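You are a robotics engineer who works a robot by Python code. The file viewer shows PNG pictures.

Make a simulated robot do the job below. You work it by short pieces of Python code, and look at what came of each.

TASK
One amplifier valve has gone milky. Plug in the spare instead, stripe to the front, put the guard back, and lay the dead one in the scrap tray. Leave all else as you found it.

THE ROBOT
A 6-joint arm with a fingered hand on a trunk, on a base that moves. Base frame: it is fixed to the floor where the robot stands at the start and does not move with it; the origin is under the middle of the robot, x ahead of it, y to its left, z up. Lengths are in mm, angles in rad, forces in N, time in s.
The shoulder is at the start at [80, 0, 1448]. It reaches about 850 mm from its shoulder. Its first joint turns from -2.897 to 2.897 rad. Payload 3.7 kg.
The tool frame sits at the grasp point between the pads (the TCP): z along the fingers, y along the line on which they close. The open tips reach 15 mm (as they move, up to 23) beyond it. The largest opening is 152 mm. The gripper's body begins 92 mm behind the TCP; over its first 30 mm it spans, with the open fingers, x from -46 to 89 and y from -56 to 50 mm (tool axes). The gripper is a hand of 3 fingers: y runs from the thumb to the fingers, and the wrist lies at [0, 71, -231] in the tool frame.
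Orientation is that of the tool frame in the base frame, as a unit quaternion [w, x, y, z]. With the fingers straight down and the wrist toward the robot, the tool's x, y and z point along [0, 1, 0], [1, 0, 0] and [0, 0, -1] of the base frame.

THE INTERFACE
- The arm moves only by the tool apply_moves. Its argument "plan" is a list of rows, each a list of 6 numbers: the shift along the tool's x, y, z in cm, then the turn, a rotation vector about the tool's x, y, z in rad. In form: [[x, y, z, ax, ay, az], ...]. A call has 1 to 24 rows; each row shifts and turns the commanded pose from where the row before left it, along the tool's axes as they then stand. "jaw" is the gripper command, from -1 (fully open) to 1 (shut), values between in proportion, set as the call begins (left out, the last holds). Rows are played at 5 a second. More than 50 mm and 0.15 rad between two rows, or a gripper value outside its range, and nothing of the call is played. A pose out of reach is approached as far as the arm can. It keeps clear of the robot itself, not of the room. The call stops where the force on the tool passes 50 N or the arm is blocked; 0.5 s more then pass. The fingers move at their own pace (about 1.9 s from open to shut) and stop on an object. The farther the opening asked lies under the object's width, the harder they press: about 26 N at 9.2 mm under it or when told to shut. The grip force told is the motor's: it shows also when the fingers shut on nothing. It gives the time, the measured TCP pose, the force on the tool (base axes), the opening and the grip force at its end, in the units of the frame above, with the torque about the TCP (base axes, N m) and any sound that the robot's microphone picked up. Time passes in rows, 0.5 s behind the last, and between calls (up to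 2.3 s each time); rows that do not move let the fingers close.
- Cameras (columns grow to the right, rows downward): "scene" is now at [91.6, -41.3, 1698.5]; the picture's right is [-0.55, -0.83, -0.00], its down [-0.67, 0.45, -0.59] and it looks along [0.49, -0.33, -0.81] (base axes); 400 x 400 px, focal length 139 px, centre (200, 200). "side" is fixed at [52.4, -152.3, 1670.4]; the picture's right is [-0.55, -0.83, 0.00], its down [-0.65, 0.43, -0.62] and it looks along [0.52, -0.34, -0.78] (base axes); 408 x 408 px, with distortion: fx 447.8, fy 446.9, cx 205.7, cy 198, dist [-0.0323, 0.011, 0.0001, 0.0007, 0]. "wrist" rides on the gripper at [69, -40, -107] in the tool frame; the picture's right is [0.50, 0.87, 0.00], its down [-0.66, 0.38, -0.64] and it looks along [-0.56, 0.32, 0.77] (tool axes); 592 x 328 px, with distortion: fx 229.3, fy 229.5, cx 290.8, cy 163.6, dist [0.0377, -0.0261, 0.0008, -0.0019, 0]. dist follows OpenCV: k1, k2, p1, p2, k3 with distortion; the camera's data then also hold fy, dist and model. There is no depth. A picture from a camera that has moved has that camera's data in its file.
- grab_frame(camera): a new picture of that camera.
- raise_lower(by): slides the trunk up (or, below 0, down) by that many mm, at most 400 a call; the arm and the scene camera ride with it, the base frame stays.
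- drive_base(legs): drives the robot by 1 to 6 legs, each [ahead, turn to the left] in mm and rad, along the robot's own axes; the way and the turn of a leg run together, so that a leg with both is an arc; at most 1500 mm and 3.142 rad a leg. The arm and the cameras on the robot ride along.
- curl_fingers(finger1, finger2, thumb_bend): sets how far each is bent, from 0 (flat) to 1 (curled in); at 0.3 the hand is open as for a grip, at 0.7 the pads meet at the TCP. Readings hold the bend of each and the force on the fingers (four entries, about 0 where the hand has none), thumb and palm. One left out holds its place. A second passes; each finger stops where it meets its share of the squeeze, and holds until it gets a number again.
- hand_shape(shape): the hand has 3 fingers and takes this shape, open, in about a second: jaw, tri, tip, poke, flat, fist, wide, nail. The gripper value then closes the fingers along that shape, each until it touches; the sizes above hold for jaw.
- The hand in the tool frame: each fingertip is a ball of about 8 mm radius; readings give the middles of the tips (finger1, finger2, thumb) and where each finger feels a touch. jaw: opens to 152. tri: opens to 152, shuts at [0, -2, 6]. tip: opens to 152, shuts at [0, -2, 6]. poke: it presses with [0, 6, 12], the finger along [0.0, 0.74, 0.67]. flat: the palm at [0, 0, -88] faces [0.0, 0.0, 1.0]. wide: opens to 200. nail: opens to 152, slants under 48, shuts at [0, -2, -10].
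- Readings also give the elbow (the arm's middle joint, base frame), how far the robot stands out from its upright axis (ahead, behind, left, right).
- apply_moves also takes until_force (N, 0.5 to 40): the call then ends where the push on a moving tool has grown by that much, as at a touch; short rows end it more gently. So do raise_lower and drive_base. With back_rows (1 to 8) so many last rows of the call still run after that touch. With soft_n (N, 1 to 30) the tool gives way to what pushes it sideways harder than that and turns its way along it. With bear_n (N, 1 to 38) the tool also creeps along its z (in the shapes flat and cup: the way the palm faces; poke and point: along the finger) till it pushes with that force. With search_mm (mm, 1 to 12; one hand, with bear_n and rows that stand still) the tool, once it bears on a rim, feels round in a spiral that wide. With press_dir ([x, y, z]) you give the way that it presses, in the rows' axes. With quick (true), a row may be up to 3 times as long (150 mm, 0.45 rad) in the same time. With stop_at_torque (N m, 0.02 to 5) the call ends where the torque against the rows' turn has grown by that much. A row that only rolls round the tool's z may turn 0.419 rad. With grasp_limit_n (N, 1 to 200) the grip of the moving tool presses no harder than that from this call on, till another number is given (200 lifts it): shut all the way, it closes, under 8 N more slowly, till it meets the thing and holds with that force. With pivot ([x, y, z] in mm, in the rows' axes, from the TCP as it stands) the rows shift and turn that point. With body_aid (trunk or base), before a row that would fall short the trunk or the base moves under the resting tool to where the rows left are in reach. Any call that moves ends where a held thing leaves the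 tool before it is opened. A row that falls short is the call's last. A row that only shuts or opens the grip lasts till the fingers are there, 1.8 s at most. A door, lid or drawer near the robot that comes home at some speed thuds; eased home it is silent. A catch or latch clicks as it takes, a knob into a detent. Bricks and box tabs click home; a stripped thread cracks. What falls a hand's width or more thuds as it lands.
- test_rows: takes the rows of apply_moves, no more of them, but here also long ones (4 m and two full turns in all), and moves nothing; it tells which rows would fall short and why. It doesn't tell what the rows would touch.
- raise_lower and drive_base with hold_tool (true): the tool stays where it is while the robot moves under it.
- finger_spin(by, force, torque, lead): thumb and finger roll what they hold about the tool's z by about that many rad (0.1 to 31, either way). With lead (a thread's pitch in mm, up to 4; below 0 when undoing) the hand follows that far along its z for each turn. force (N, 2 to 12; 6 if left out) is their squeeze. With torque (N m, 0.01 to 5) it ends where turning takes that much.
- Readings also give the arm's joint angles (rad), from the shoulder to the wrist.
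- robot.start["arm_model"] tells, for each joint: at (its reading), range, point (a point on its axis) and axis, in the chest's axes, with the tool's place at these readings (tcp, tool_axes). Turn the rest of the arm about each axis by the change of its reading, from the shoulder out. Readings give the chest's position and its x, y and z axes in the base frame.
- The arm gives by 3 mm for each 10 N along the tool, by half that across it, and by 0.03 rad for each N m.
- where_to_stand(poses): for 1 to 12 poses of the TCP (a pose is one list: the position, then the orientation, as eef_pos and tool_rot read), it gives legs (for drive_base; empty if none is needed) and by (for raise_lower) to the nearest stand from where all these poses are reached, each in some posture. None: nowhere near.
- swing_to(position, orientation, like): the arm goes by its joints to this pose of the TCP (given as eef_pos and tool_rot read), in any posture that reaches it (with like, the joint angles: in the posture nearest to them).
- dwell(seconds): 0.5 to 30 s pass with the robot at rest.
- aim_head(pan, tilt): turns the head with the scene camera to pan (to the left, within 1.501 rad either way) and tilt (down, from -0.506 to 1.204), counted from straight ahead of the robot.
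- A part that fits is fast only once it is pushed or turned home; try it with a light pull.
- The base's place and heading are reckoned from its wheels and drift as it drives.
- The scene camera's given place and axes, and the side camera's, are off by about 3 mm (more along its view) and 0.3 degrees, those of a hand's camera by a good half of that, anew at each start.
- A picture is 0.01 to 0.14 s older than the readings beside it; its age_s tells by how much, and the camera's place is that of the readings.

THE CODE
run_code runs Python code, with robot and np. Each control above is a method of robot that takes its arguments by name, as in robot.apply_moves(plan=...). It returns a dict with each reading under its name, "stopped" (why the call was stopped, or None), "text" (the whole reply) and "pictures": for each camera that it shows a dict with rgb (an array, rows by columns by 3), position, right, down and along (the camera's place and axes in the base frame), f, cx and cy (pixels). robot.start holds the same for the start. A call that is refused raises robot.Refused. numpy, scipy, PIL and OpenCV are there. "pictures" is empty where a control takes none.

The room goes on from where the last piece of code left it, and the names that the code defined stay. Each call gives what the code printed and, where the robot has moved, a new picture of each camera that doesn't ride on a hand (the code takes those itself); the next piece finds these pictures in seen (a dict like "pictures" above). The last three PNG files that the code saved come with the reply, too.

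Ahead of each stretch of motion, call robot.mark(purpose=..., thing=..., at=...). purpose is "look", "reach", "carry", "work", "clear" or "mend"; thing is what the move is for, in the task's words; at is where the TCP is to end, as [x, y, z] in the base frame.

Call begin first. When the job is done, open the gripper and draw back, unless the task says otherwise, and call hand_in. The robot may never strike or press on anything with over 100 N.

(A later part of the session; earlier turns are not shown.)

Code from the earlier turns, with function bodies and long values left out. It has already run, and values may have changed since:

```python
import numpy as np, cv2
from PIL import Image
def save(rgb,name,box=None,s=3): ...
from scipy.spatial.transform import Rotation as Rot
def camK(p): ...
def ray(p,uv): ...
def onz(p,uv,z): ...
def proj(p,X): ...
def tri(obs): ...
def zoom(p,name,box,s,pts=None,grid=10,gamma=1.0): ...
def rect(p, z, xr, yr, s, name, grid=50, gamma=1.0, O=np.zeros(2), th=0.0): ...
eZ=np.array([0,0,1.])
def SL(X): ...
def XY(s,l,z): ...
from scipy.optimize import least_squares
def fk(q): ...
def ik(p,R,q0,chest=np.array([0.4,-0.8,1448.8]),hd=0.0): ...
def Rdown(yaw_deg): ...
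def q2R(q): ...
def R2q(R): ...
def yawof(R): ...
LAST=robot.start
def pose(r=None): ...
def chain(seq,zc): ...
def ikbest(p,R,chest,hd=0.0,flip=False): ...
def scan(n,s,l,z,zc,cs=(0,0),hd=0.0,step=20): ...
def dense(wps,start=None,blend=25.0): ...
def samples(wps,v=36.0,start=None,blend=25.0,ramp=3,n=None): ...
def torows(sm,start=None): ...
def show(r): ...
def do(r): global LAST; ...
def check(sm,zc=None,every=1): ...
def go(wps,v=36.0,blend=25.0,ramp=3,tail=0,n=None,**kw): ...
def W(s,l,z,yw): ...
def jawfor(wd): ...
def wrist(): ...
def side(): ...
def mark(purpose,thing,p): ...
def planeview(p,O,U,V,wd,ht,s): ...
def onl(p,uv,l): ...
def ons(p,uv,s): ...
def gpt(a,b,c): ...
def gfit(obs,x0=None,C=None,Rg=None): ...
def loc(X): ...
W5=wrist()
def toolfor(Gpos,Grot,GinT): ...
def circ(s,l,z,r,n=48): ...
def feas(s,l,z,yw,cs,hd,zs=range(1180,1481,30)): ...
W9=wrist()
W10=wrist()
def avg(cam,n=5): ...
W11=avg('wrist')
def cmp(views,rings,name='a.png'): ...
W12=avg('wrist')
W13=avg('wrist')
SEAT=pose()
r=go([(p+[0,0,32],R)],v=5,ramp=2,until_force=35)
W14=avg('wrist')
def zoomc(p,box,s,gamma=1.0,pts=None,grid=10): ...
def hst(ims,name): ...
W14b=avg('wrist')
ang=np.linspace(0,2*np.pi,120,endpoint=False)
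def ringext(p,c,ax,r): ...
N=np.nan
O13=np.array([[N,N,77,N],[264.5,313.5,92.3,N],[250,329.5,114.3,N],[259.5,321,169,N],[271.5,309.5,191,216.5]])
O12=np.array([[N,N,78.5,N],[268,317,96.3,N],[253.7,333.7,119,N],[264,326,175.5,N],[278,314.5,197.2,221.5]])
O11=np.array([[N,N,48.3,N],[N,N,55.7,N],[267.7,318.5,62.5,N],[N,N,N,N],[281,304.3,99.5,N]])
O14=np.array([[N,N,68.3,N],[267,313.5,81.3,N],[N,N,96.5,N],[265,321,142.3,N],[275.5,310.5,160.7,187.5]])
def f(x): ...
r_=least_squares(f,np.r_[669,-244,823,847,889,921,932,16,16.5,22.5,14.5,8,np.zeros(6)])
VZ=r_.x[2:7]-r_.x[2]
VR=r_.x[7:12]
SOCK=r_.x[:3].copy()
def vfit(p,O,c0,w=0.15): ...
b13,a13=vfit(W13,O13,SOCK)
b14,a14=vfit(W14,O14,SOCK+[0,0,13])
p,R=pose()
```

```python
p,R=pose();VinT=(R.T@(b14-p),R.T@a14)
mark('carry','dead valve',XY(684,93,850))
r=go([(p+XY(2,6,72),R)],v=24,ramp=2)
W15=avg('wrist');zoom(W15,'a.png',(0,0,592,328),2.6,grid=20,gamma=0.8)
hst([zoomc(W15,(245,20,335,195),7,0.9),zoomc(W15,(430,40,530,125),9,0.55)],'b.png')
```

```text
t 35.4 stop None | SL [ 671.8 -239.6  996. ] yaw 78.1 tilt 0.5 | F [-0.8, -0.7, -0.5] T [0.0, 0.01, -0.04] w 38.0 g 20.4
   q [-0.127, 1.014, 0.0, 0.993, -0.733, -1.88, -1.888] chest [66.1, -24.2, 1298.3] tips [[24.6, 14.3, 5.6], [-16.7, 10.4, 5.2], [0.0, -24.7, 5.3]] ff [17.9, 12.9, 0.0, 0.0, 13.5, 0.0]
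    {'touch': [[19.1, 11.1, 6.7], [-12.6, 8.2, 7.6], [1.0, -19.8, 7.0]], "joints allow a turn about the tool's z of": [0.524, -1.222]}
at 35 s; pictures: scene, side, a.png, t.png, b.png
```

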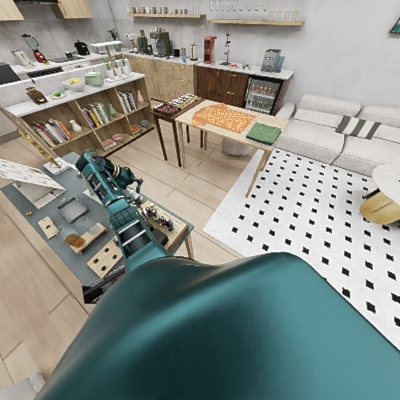

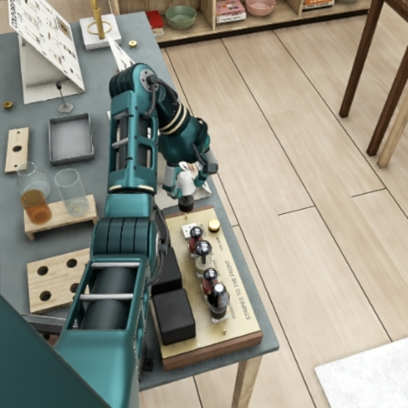

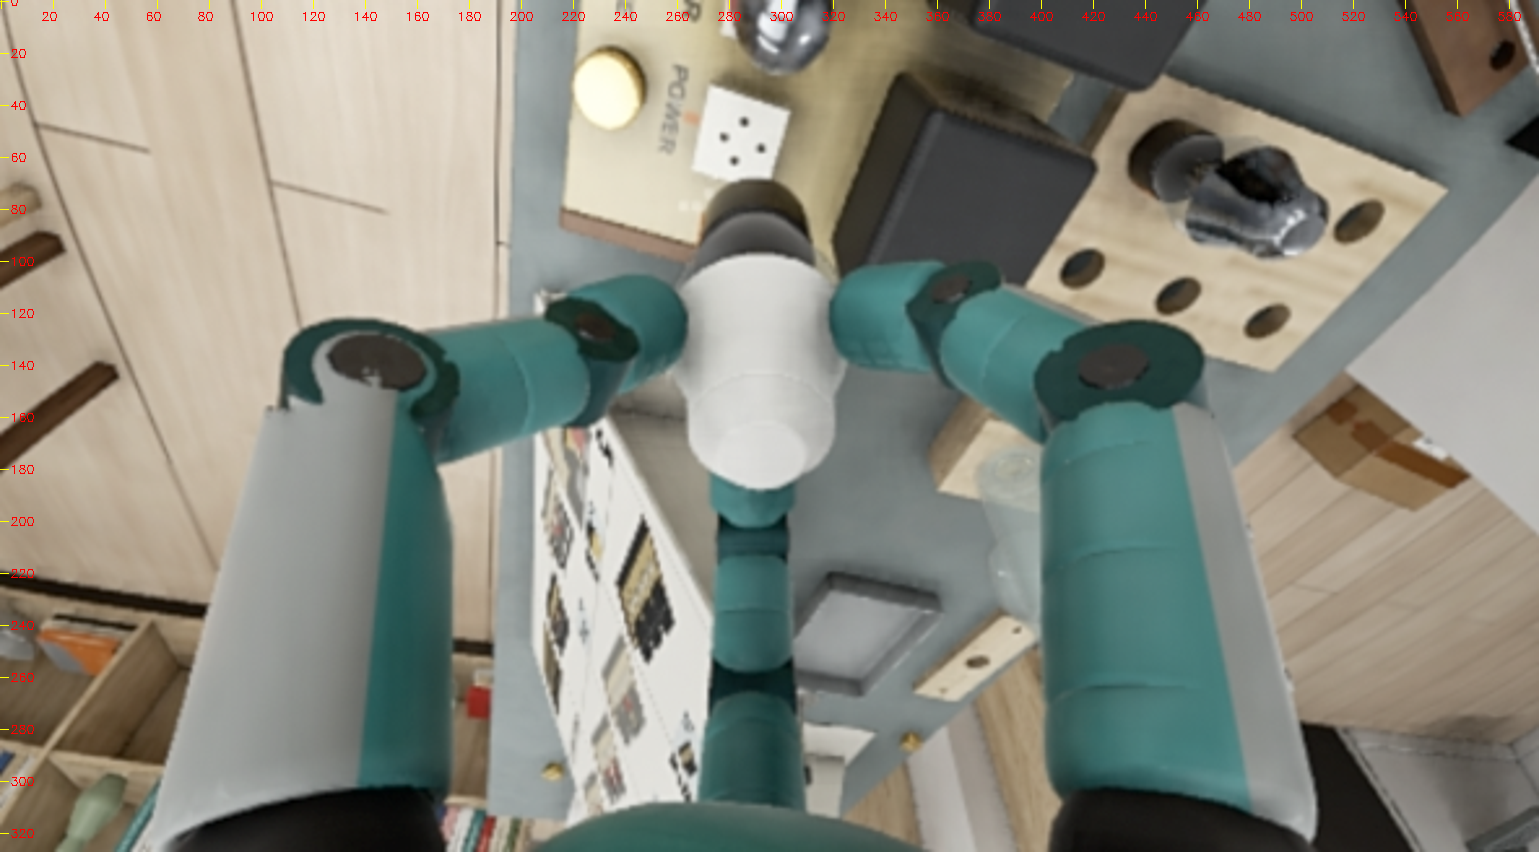

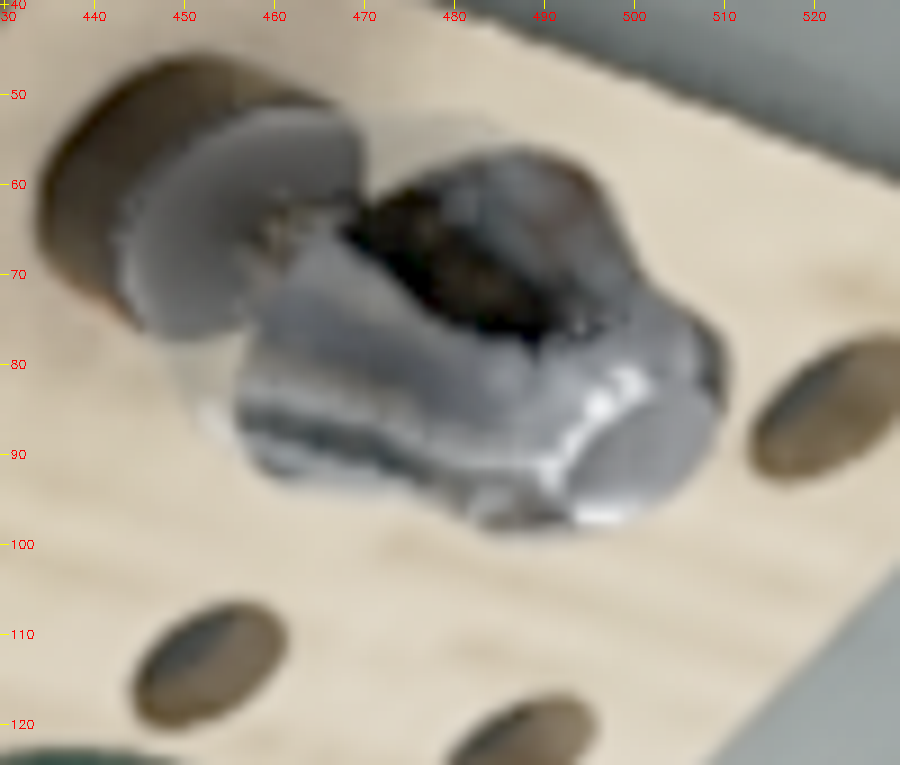

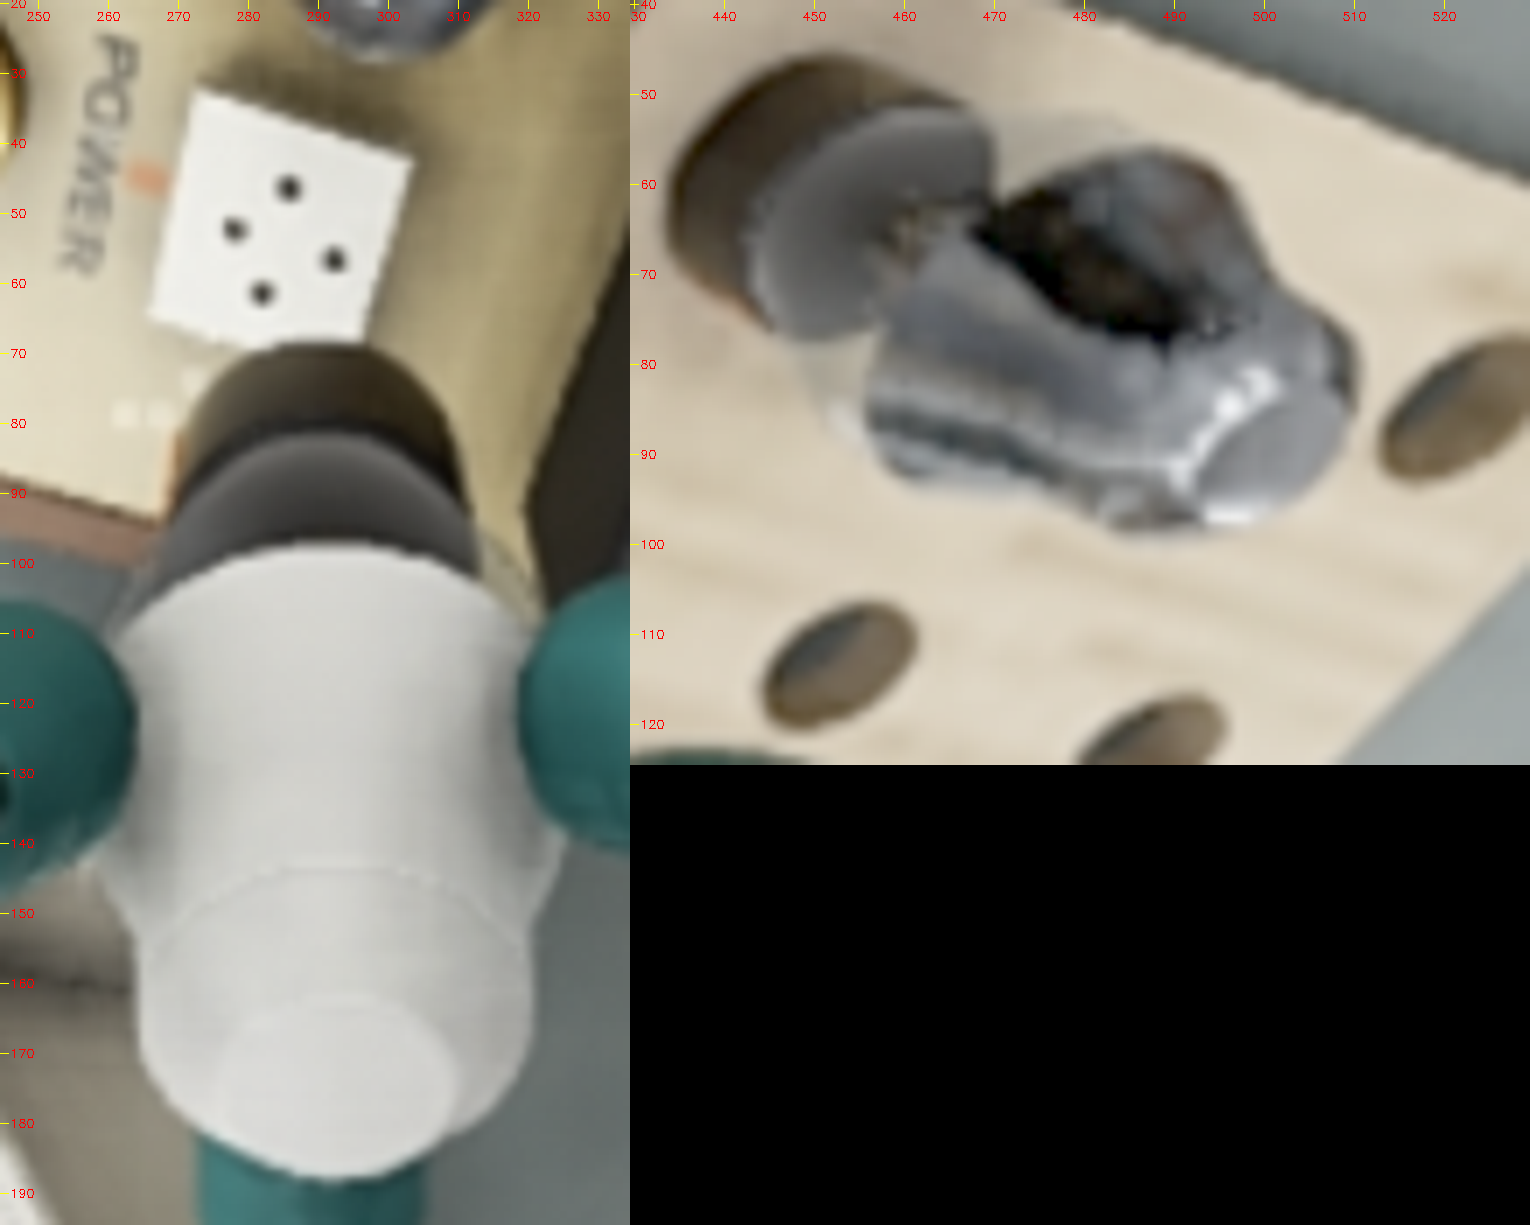

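```python
for n,obs in [('sock near-front',[(W15,(272.4,32)),(W14,(274.5,58.3)),(W13,(271.5,71)),(W12,(275.8,73.7)),(W11,(281.7,43))]),('sock near-rear',[(W15,(303.6,42.4)),(W14,(313.2,69.7)),(W11,(312.5,53.5))]),
   ('mark',[(W15,(265.8,45)),(W14,(265.5,71.3)),(W13,(262.5,84.3)),(W12,(266,87.2)),(W11,(273.6,55.2))]),
   ('hole farL',[(W15,(487,122.8)),(W10,(448,94.3)),(W9,(368.7,188.8)),(W13,(541.3,168.3))]),('hole farM',[(W15,(452.8,113.4)),(W10,(420.5,86)),(W14,(484.5,142)),(W13,(502,157.3))]),('hole farR',[(W15,(415.7,103)),(W10,(391.3,77)),(W9,(331.7,168.7))])]:
    X,e=tri(obs);print(n,SL(X).round(1),e)
for z in (825,828):
    H=[SL(onz(W15,uv,z)).round(1) for uv in [(285.8,46.4),(278.1,52.4),(282,61.4),(292.3,56.6)]];print(H,np.mean(H,0))
    print([SL(onz(W15,uv,z)).round(1) for uv in [(272.4,32),(303.6,42.4),(265.6,64.5)]])
zoom(side(),'a.png',(160,160,225,250),10,gamma=0.8)
```

```text
sock near-front [ 649.3 -264.   837.7] [array([ 1. , -0.1]), array([ 0.6, -2.1]), array([-0.5, -0. ]), array([-2. ,  1.2]), array([0.2, 0.9])]
sock near-rear [ 646.8 -232.9  845.9] [array([-0.2, -0.5]), array([ 0.3, -0.5]), array([-0. ,  0.9])]
mark [ 667.8 -268.   819.1] [array([ 0.8, -0. ]), array([ 0.9, -1.7]), array([-1. ,  0.1]), array([-2. ,  0.6]), array([0.6, 0.9])]
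hole farL [680.8  94.7 780.8] [array([-0.5,  0.7]), array([-0.7, -0.7]), array([ 0.9, -0. ]), array([-0.4,  1. ])]
hole farM [684.4  35.  776.3] [array([0.3, 0.4]), array([ 0.3, -0.5]), array([-0.3, -0.4]), array([-0.7,  0.6])]
hole farR [687.5 -34.6 778.3] [array([-0.7,  0.5]), array([-0.8, -0.4]), array([0.8, 0.3])]
[array([ 661.1, -247.4,  825. ]), array([ 669.6, -253.9,  825. ]), array([ 677.4, -247. ,  825. ]), array([ 668.9, -237.3,  825. ])] [ 669.25 -246.4   825.  ]
[array([ 652.2, -265.1,  825. ]), array([ 651.3, -230.1,  825. ]), array([ 686.6, -264.1,  825. ])]
[array([ 660.4, -247.6,  828. ]), array([ 668.8, -254. ,  828. ]), array([ 676.5, -247.2,  828. ]), array([ 668.1, -237.6,  828. ])] [ 668.45 -246.6   828.  ]
[array([ 651.6, -265.1,  828. ]), array([ 650.7, -230.4,  828. ]), array([ 685.6, -264.1,  828. ])]
at 35 s; pictures: a.png
```

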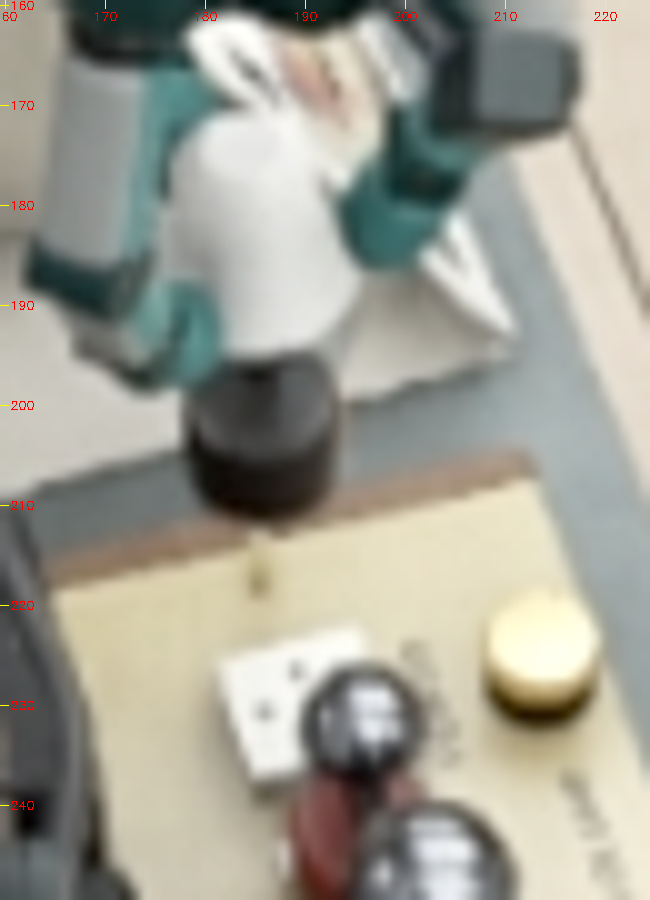

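```python
def toolforvalve(bottom,yaw,VinT,axis=eZ):
    R=Rdown(yaw);a=R@VinT[1]
    v=np.cross(a,axis);Rc=Rot.from_rotvec(v/np.linalg.norm(v)*np.arcsin(np.linalg.norm(v))).as_matrix()
    R=Rc@R;return bottom-R@VinT[0],R
tg=toolforvalve(XY(681.5,95,808),148,VinT)
wp=[W(678,-90,1000,112),(tg[0]+[0,0,85],tg[1]),tg]
sm=samples(wp,v=34,blend=60);check(sm,every=3)
r=go(wp,v=34,blend=60)
W16=avg('wrist');zoom(W16,'a.png',(0,0,592,328),2.6,grid=20,gamma=0.8)
S16=avg('side');zoom(S16,'b.png',(0,180,130,330),7,gamma=0.8)
```

```text
0 [ 672. -230.  996.] 80 [-0.14  0.99  0.    1.04 -0.73 -1.88 -1.93] 0.0 elb [ 441. -104. 1141.]
3 [ 675. -157.  998.] 97 [-0.27  0.9   0.    1.27 -0.72 -1.89 -2.12] 0.0 elb [ 431.  -63. 1112.]
6 [678. -72. 996.] 115 [-0.42  0.83  0.    1.4  -0.67 -1.85 -2.28] 0.0 elb [ 421.  -19. 1095.]
9 [681.  24. 980.] 133 [-0.6   0.8   0.    1.39 -0.6  -1.76 -2.37] 0.0 elb [ 408.   27. 1086.]
12 [682.  99. 945.] 148 [-0.72  0.79  0.    1.28 -0.54 -1.61 -2.39] 0.0 elb [ 395.   58. 1082.]
15 [682. 101. 881.] 148 [-0.72  0.73  0.    1.15 -0.55 -1.45 -2.3 ] 0.0 elb [ 383.   54. 1067.]
t 39.9 stop None | SL [682.6 100.3 880.7] yaw 147.7 tilt 2.1 | F [-0.6, 0.6, -0.9] T [-0.01, 0.01, 0.02] w 37.9 g 19.9
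   q [-0.724, 0.738, 0.0, 1.127, -0.548, -1.442, -2.293] chest [65.6, -24.2, 1299.0] tips [[23.6, 13.4, 5.1], [-17.8, 10.2, 4.6], [0.0, -24.7, 5.3]] ff [18.1, 11.7, 0.1, 0.0, 13.1, 0.0]
    {'touch': [[18.9, 11.2, 7.1], [-13.0, 7.2, 6.9], [0.4, -20.8, 6.8]], "joints allow a turn about the tool's z of": [0.873, -0.524]}
at 40 s; pictures: scene, side, a.png, b.png
```

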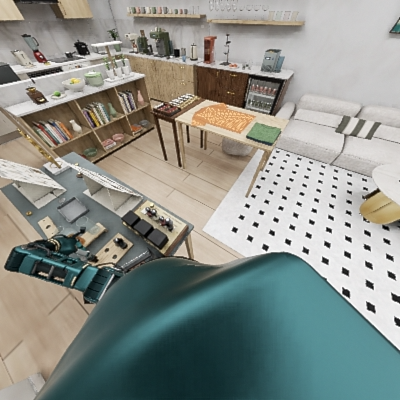

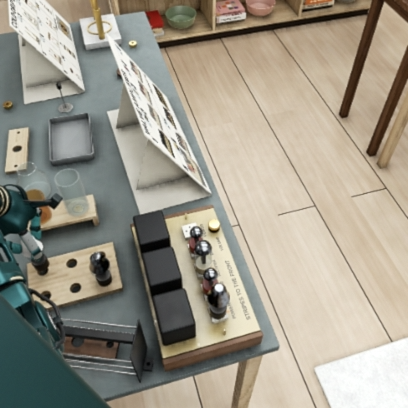

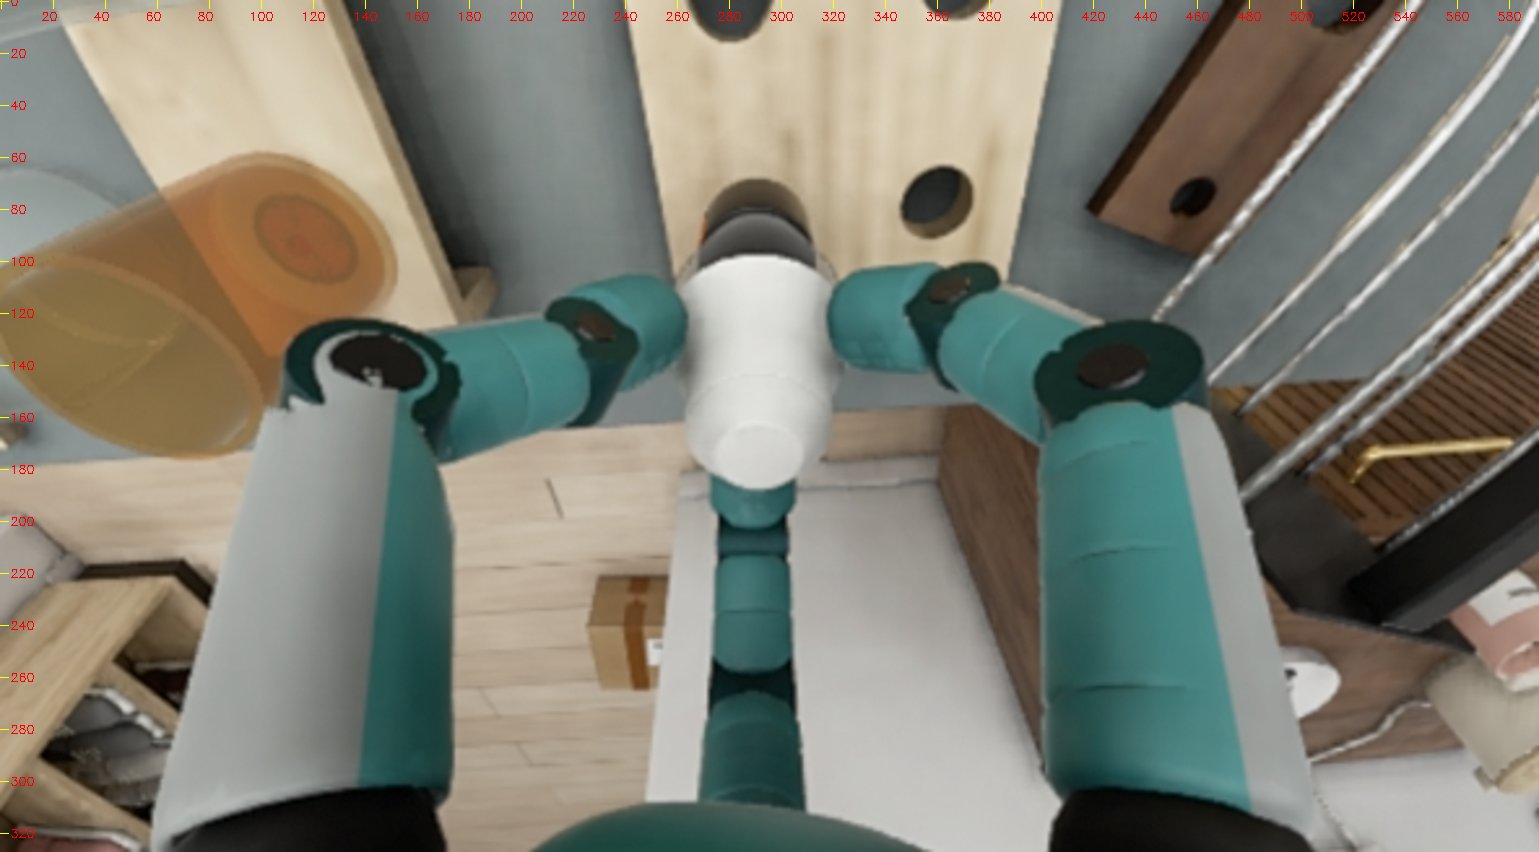

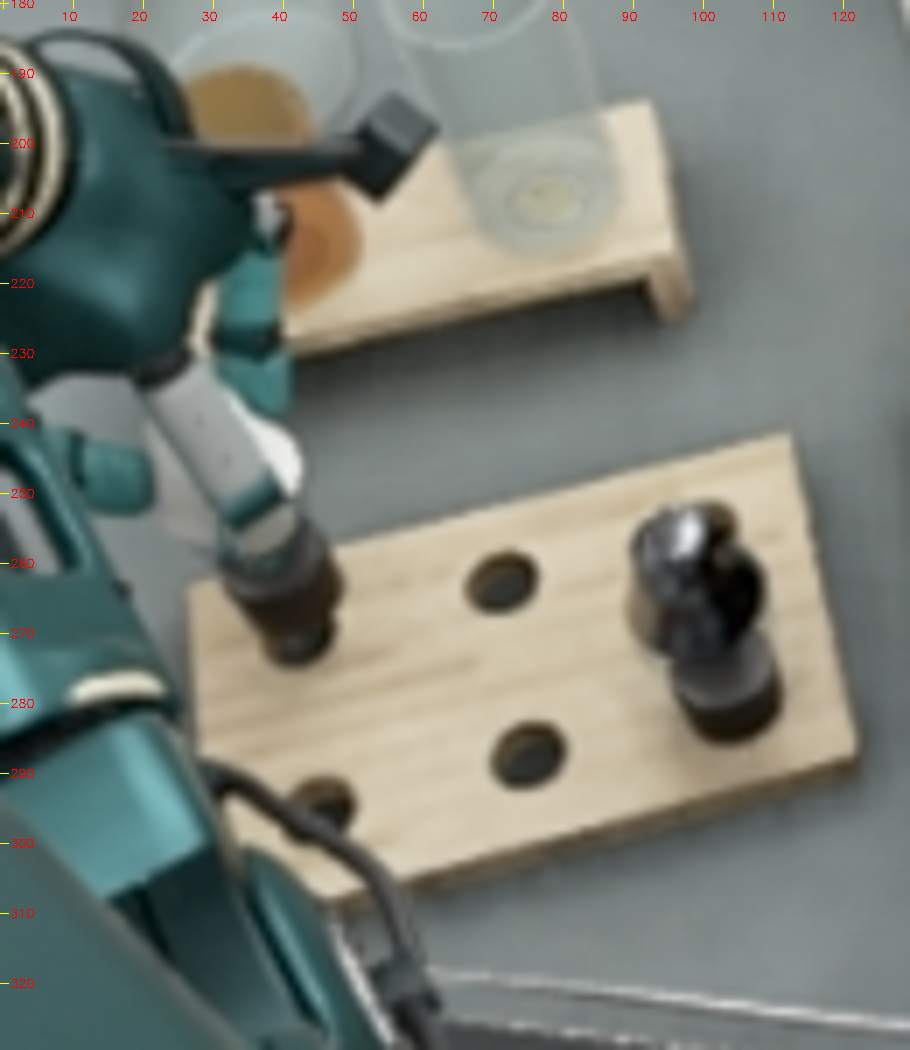

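```python
hst([zoomc(W16,(245,50,335,195),7,0.9),zoomc(W16,(250,0,400,110),6,0.9)],'a.png')
print('nearL',SL(onz(W16,(359.8,77),778)).round(1),'farM edge',SL(onz(W16,(280.5,15.5),778)).round(1))
print('rack edges',[SL(onz(W16,uv,778)).round(1) for uv in [(241.5,0),(257.5,105),(407,0),(387,105)]])
print('W5 ref',[SL(onz(W5,uv,778)).round(1) for uv in [(155.5,88.5),(95.5,82.5),(68,17),(81.5,107.5),(188,117)]])
```

```text
nearL [617.5  96.4 778. ] farM edge [686.8  46.2 778. ]
rack edges [array([715.2,  35.4, 778. ]), array([714.4, 118.6, 778. ]), array([590.1,  40.3, 778. ]), array([586.2, 125.3, 778. ])]
W5 ref [array([618.1,  88.8, 778. ]), array([684.1,  91.1, 778. ]), array([686.5,  25.3, 778. ]), array([713.4, 126.7, 778. ]), array([586.4, 121.9, 778. ])]
at 40 s; pictures: t.png, a.png
```

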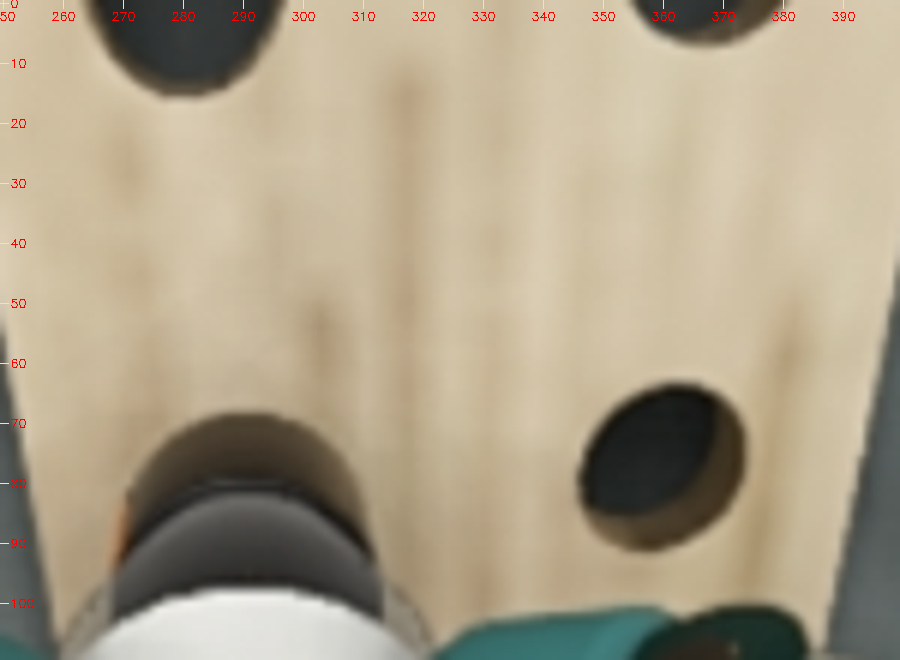

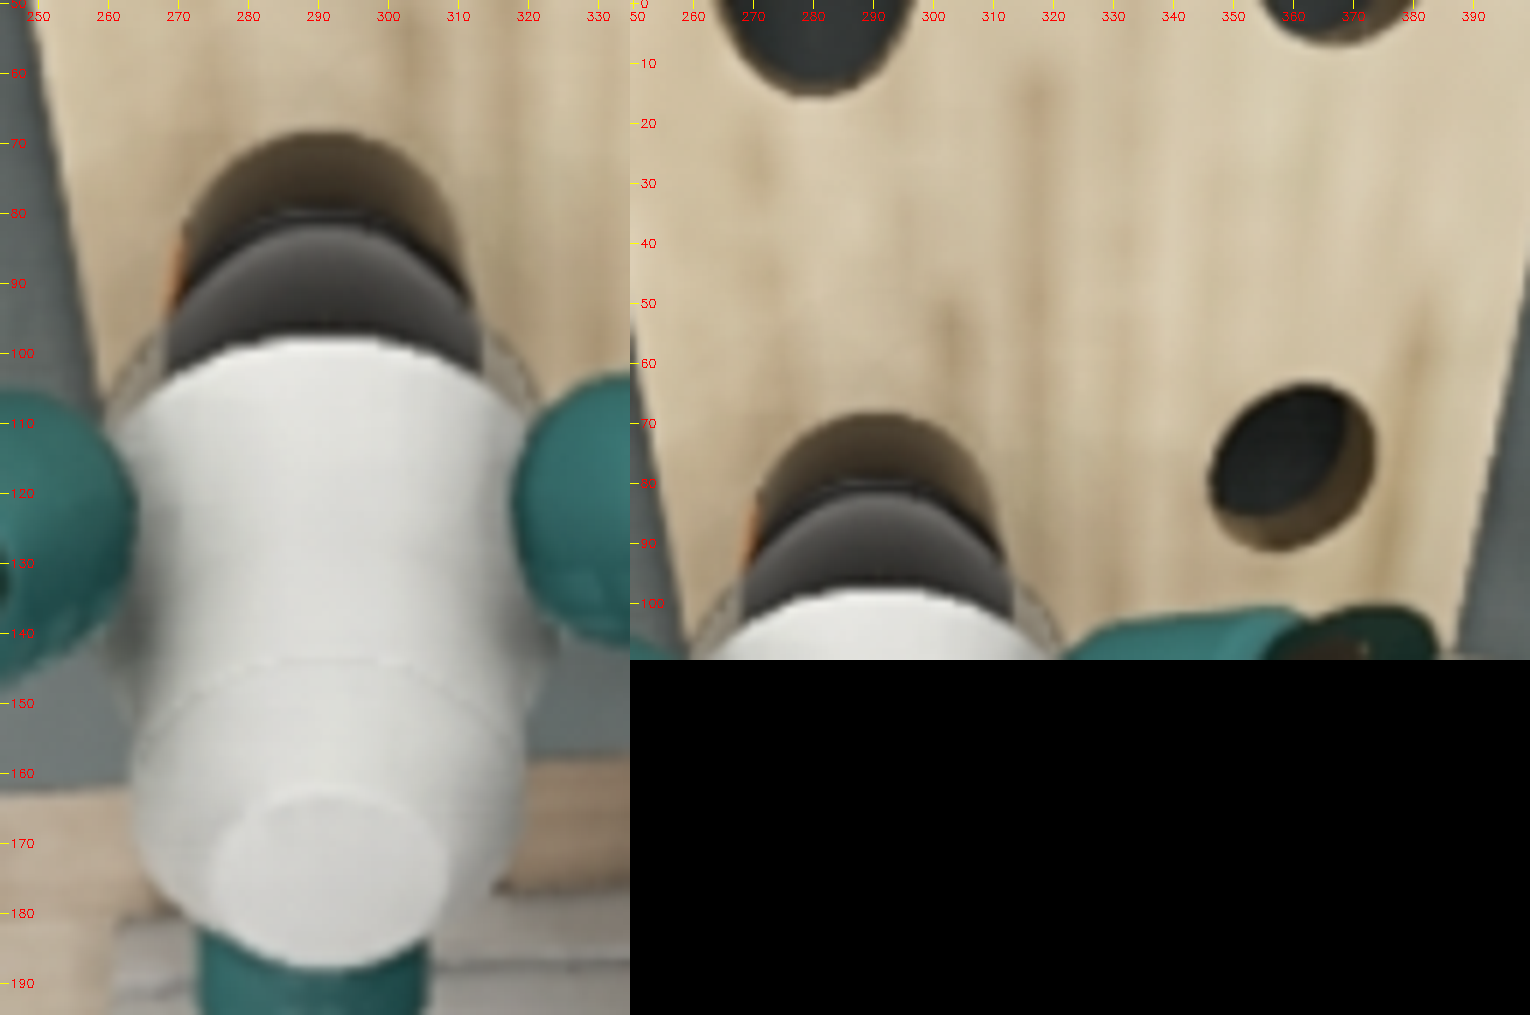

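```python
O16=np.array([[N,N,68.2,N],[267.7,313.5,81.5,N],[N,N,97.3,N],[263.5,319.7,143.5,N],[274.5,309,162.5,187.7]])
p,R=pose()
b16,a16=vfit(W16,O16,SL(p+R@VinT[0]))
hole=XY(617.5+66.0,96.4+2.6,778)
d=hole-b16;d[2]=0;print(SL(d))
mark('carry','dead valve',p+d-[0,0,30])
sm=[(p+d*0.6-[0,0,3],R),(p+d-[0,0,8],R)]+[(p+d-[0,0,z],R) for z in np.arange(11,38,2.5)]
r=do(robot.apply_moves(plan=torows(sm),until_force=4))
W17=avg('wrist');zoom(W17,'a.png',(0,0,592,328),2.6,grid=20,gamma=0.8)
S17=avg('side');zoom(S17,'b.png',(0,180,130,330),7,gamma=0.8)
```

```text
bottom [681.8  93.7 805.9] lean s,l deg [1.1 0.6] res [-0.   0.  -0.  -0.   0.1  0.1 -0.1 -0.3  0.1 -0.1  0.   0.2  0.2  0.1]
[1.671 5.335 0.   ]
t 42.8 stop stopped in row 12: the force on the tool changed by as much as was asked; the commanded pose now lies on the row's line, as far along as the tool got | SL [687.9 108.5 856. ] yaw 147.7 tilt 2.1 | F [-0.3, -0.8, -0.3] T [0.03, -0.01, 0.0] w 37.9 g 20.3
   q [-0.735, 0.754, 0.0, 0.998, -0.562, -1.349, -2.224] chest [65.2, -24.1, 1299.0] tips [[23.6, 13.4, 5.1], [-17.8, 10.2, 4.6], [0.0, -24.7, 5.3]] ff [18.3, 12.1, 0.0, 0.0, 13.1, 0.1]
    {'touch': [[19.2, 11.2, 6.7], [-13.5, 8.1, 6.9], [1.1, -19.8, 7.8]], "joints allow a turn about the tool's z of": [0.698, -0.698], 'stopped in row 12': "the force on the tool changed by as much as was asked; the commanded pose now lies on the row's line, as far along as the tool got"}
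at 43 s; pictures: scene, side, a.png, b.png
```

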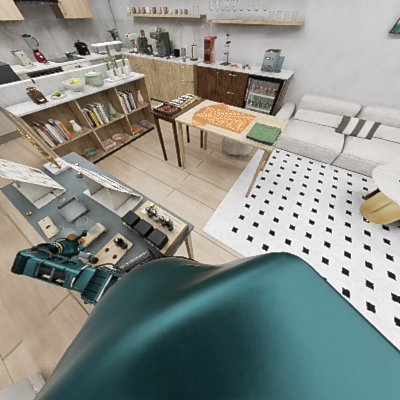

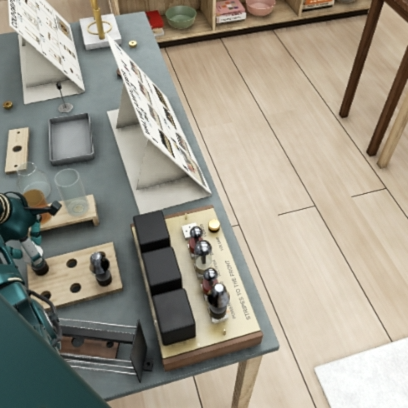

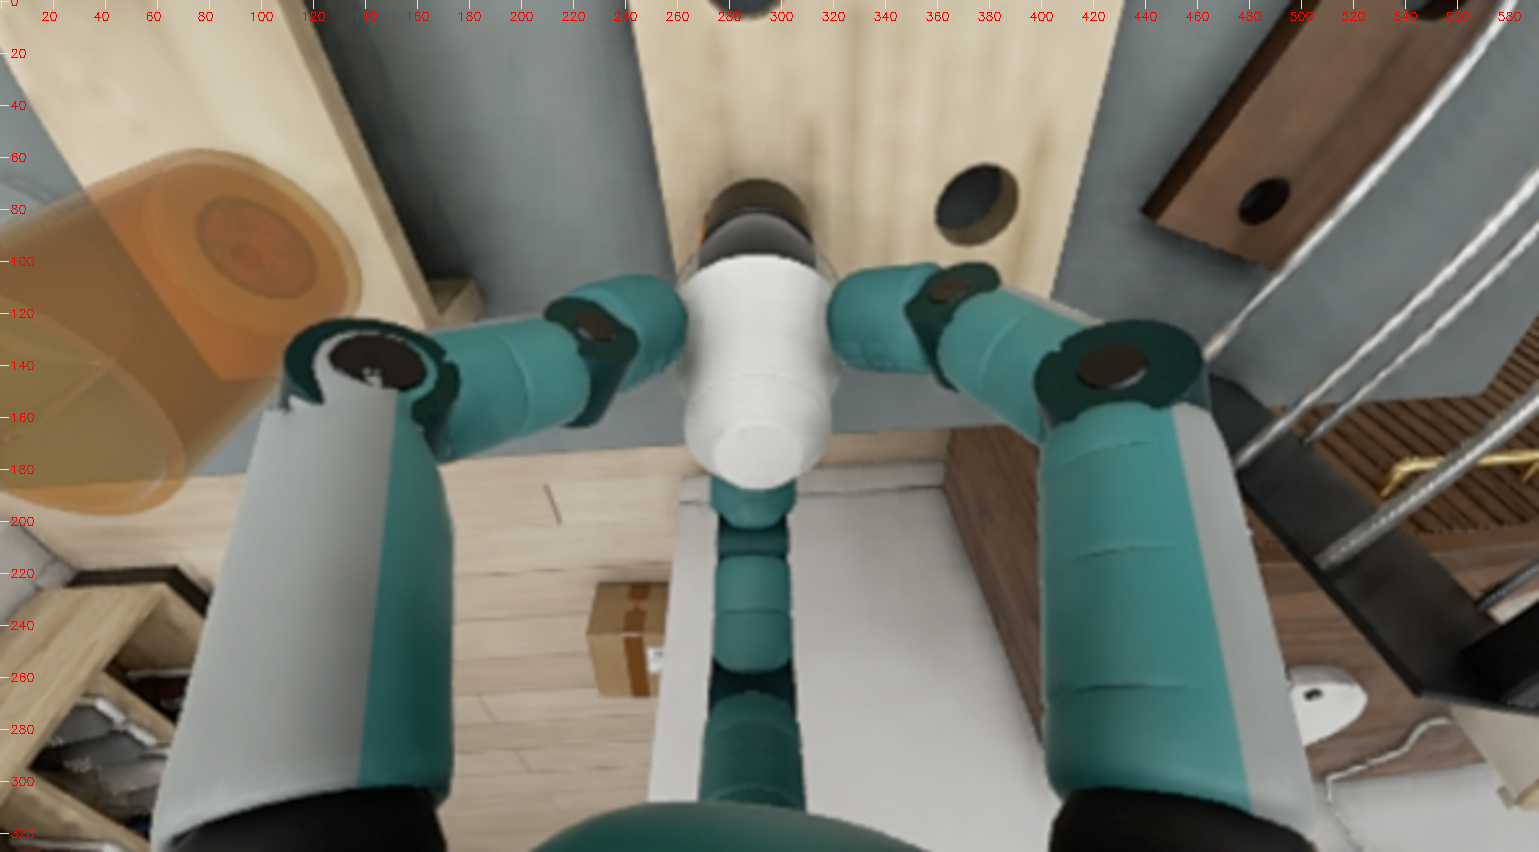

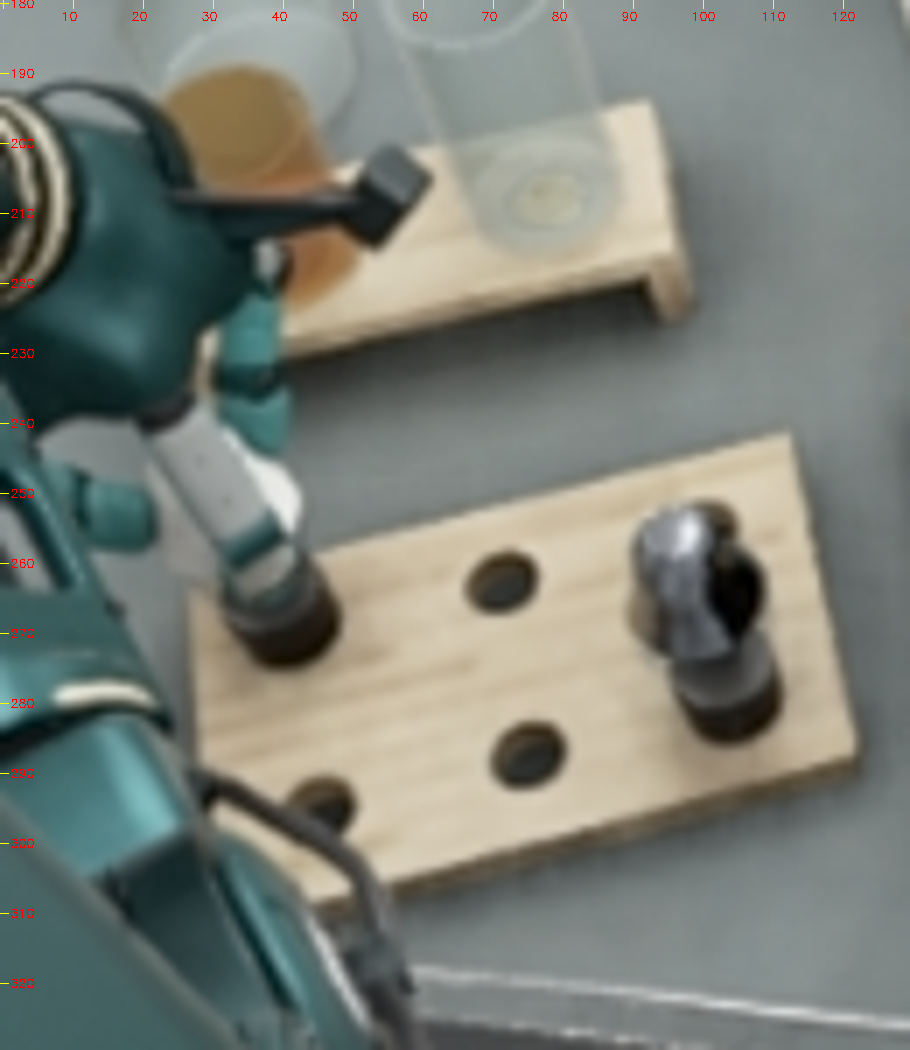

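```python
O17=O16.copy()
hst([zoomc(W17,(245,50,335,195),7,0.9),zoomc(W17,(250,0,400,110),6,0.9)],'a.png')
b17,a17=vfit(W17,O17,SL(b16)-[0,0,25])
print('nearL',SL(onz(W17,(375.2,78.3),778)).round(1),'farM edge',SL(onz(W17,(285.5,6.3),778)).round(1))
print('rack edges',[SL(onz(W17,uv,778)).round(1) for uv in [(243,0),(258.5,100),(429,0),(406,108)]])
print('W16 vs W17 hole tri',SL(tri([(W16,(359.8,77)),(W17,(375.2,78.3)),(W15,(522.3,84.3)),(W10,(472,62.5))])[0]))
print(Rot.from_matrix(R.T@pose()[1]).as_rotvec())
pts=np.vstack([circ(682,90.5,778,11.7),circ(682,90.5,778,16.3),circ(619.5,-43,778,16.3)])
hst([zoomc(S17,(20,245,65,290),16,0.7,proj(S17,pts)),zoomc(S17,(80,250,125,295),16,0.7,proj(S17,pts))],'b.png')
```

```text
bottom [686.  100.4 779.8] lean s,l deg [1.  0.6] res [-0.   0.  -0.  -0.   0.1  0.1 -0.1 -0.3  0.1 -0.1  0.   0.2  0.2  0.1]
nearL [617.2  95.6 778. ] farM edge [687.   45.1 778. ]
rack edges [array([714.6,  40.8, 778. ]), array([713.3, 109.2, 778. ]), array([591.1,  45.2, 778. ]), array([584.9, 122.9, 778. ])]
W16 vs W17 hole tri [615.996  97.289 775.773]
[0. 0. 0.]
at 43 s; pictures: a.png, t.png, b.png
```

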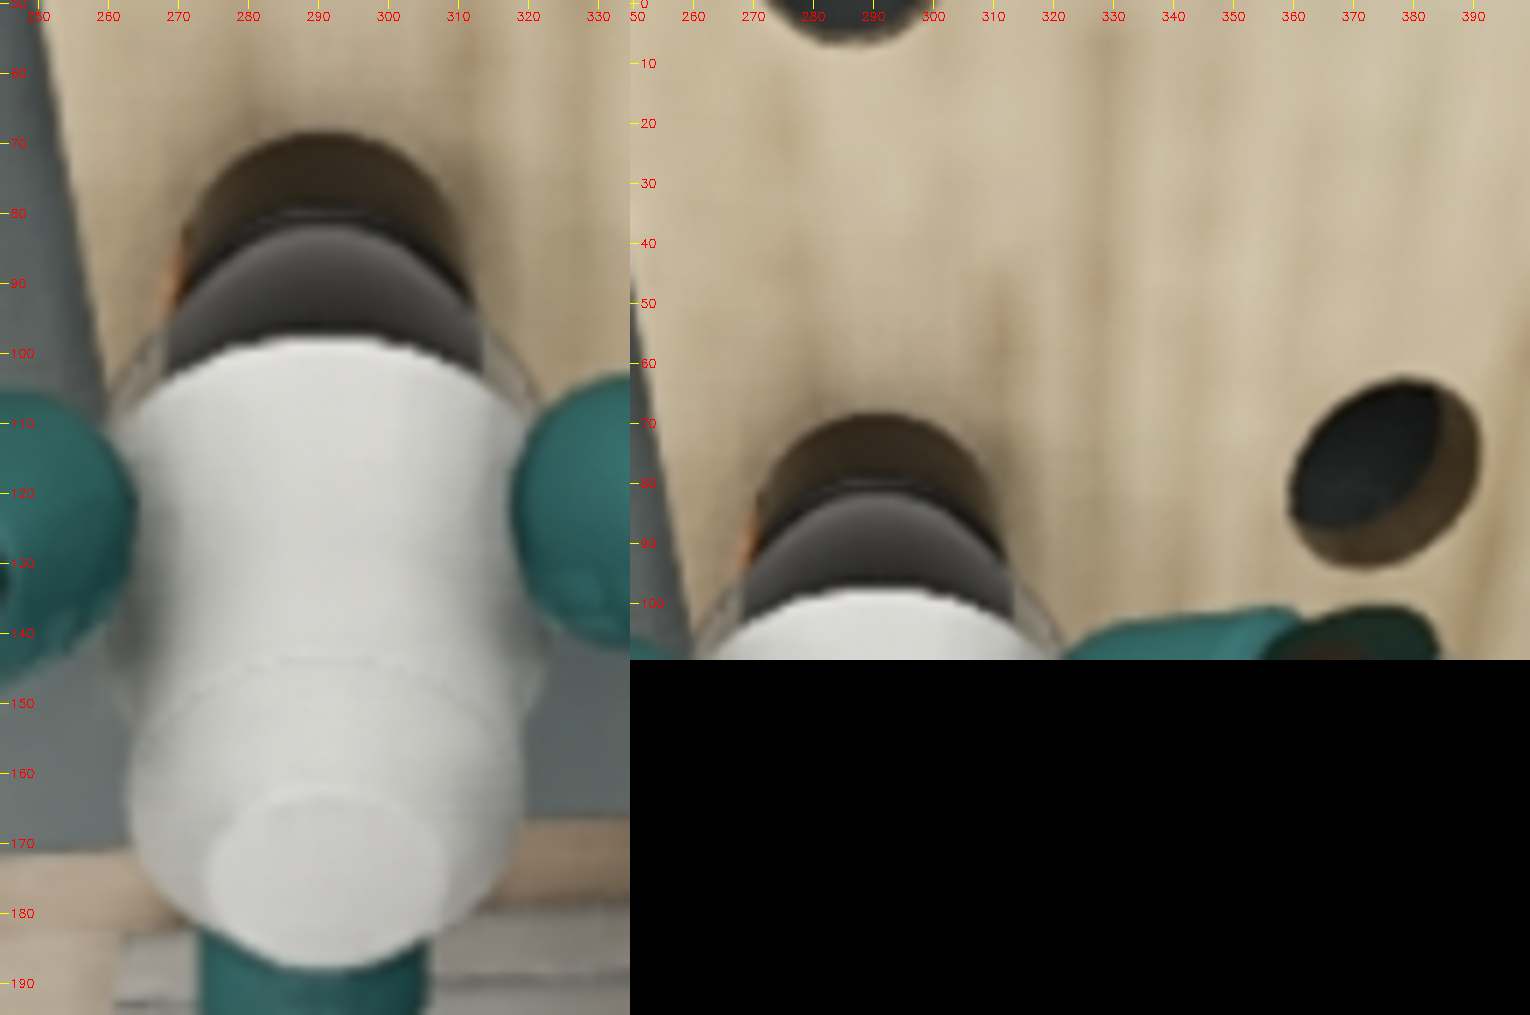

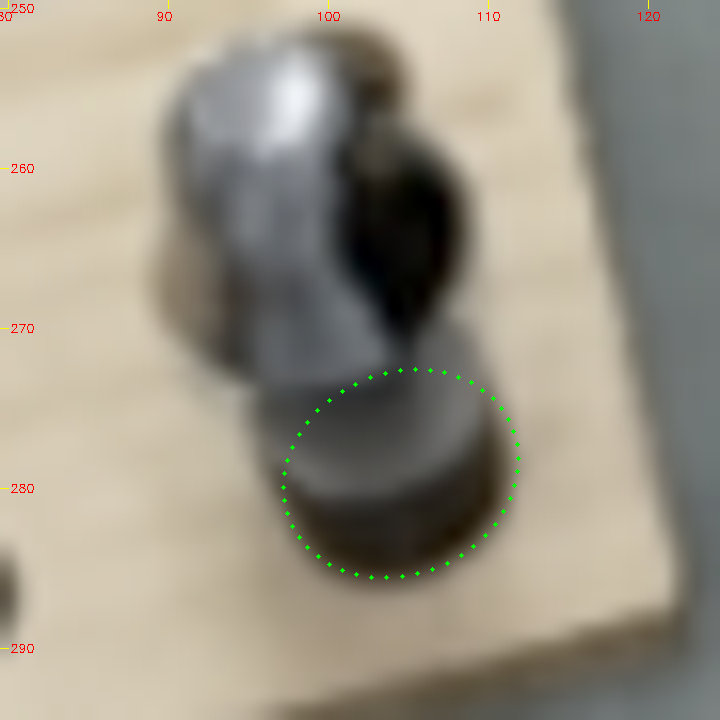

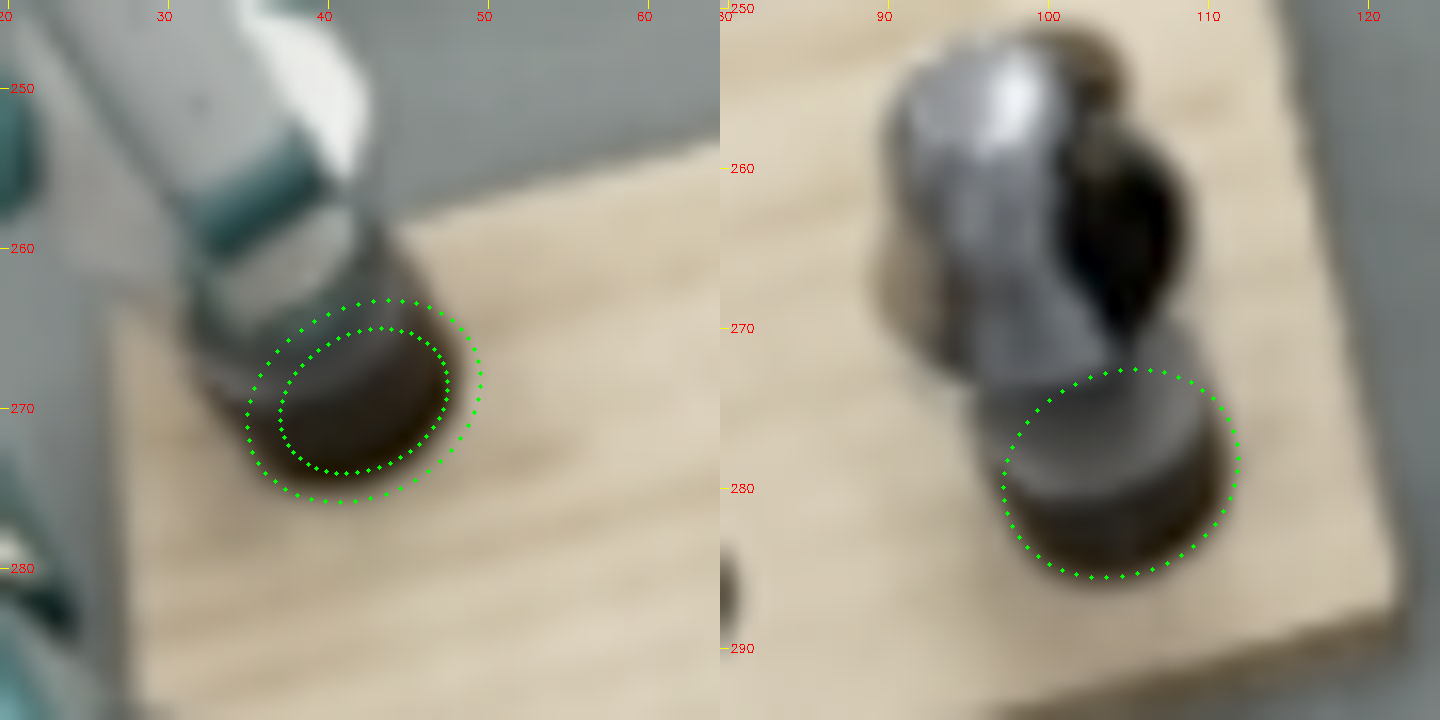

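```python
p,R=pose()
mark('clear','dead valve',p+[0,0,70])
q=p+XY(-2,-1.5,-0.8)
r=do(robot.apply_moves(plan=torows([(q,R)]*2),jaw=1.0))
r=do(robot.apply_moves(plan=[[0.]*6]*3,jaw=jawfor(64)))
W18=avg('wrist');zoom(W18,'a.png',(0,0,592,328),2.6,grid=20,gamma=0.8)
```

```text
t 43.7 stop None | SL [685.8 105.9 854.9] yaw 147.7 tilt 2.0 | F [-0.3, 0.7, 1.3] T [0.05, -0.09, 0.0] w 38.2 g 20.8
   q [-0.733, 0.738, 0.0, 1.026, -0.56, -1.358, -2.231] chest [65.3, -24.1, 1299.1] tips [[23.6, 13.4, 5.1], [-17.8, 10.2, 4.6], [0.0, -24.7, 5.3]] ff [17.8, 13.3, 0.0, 0.1, 14.1, 0.0]
    {'touch': [[18.7, 10.6, 6.4], [-12.7, 9.4, 7.3], [1.9, -20.0, 6.6]], "joints allow a turn about the tool's z of": [0.698, -0.698]}
t 45.5 stop None | SL [685.3 105.4 854.7] yaw 147.7 tilt 2.1 | F [0.5, 0.3, -0.3] T [-0.02, 0.02, -0.08] w 64.2 g 0.0
   q [-0.733, 0.74, 0.0, 1.021, -0.562, -1.356, -2.229] chest [65.5, -24.2, 1299.0] tips [[34.8, 19.9, 5.8], [-33.8, 20.2, 5.8], [-0.3, -39.6, 5.7]] ff [0.1, 0.0, 0.0, 0.0, 0.0, 0.0]
    {'mean force': [0.12, 0.24, 0.81], "joints allow a turn about the tool's z of": [0.698, -0.698]}
at 45 s; pictures: scene, side, a.png
```

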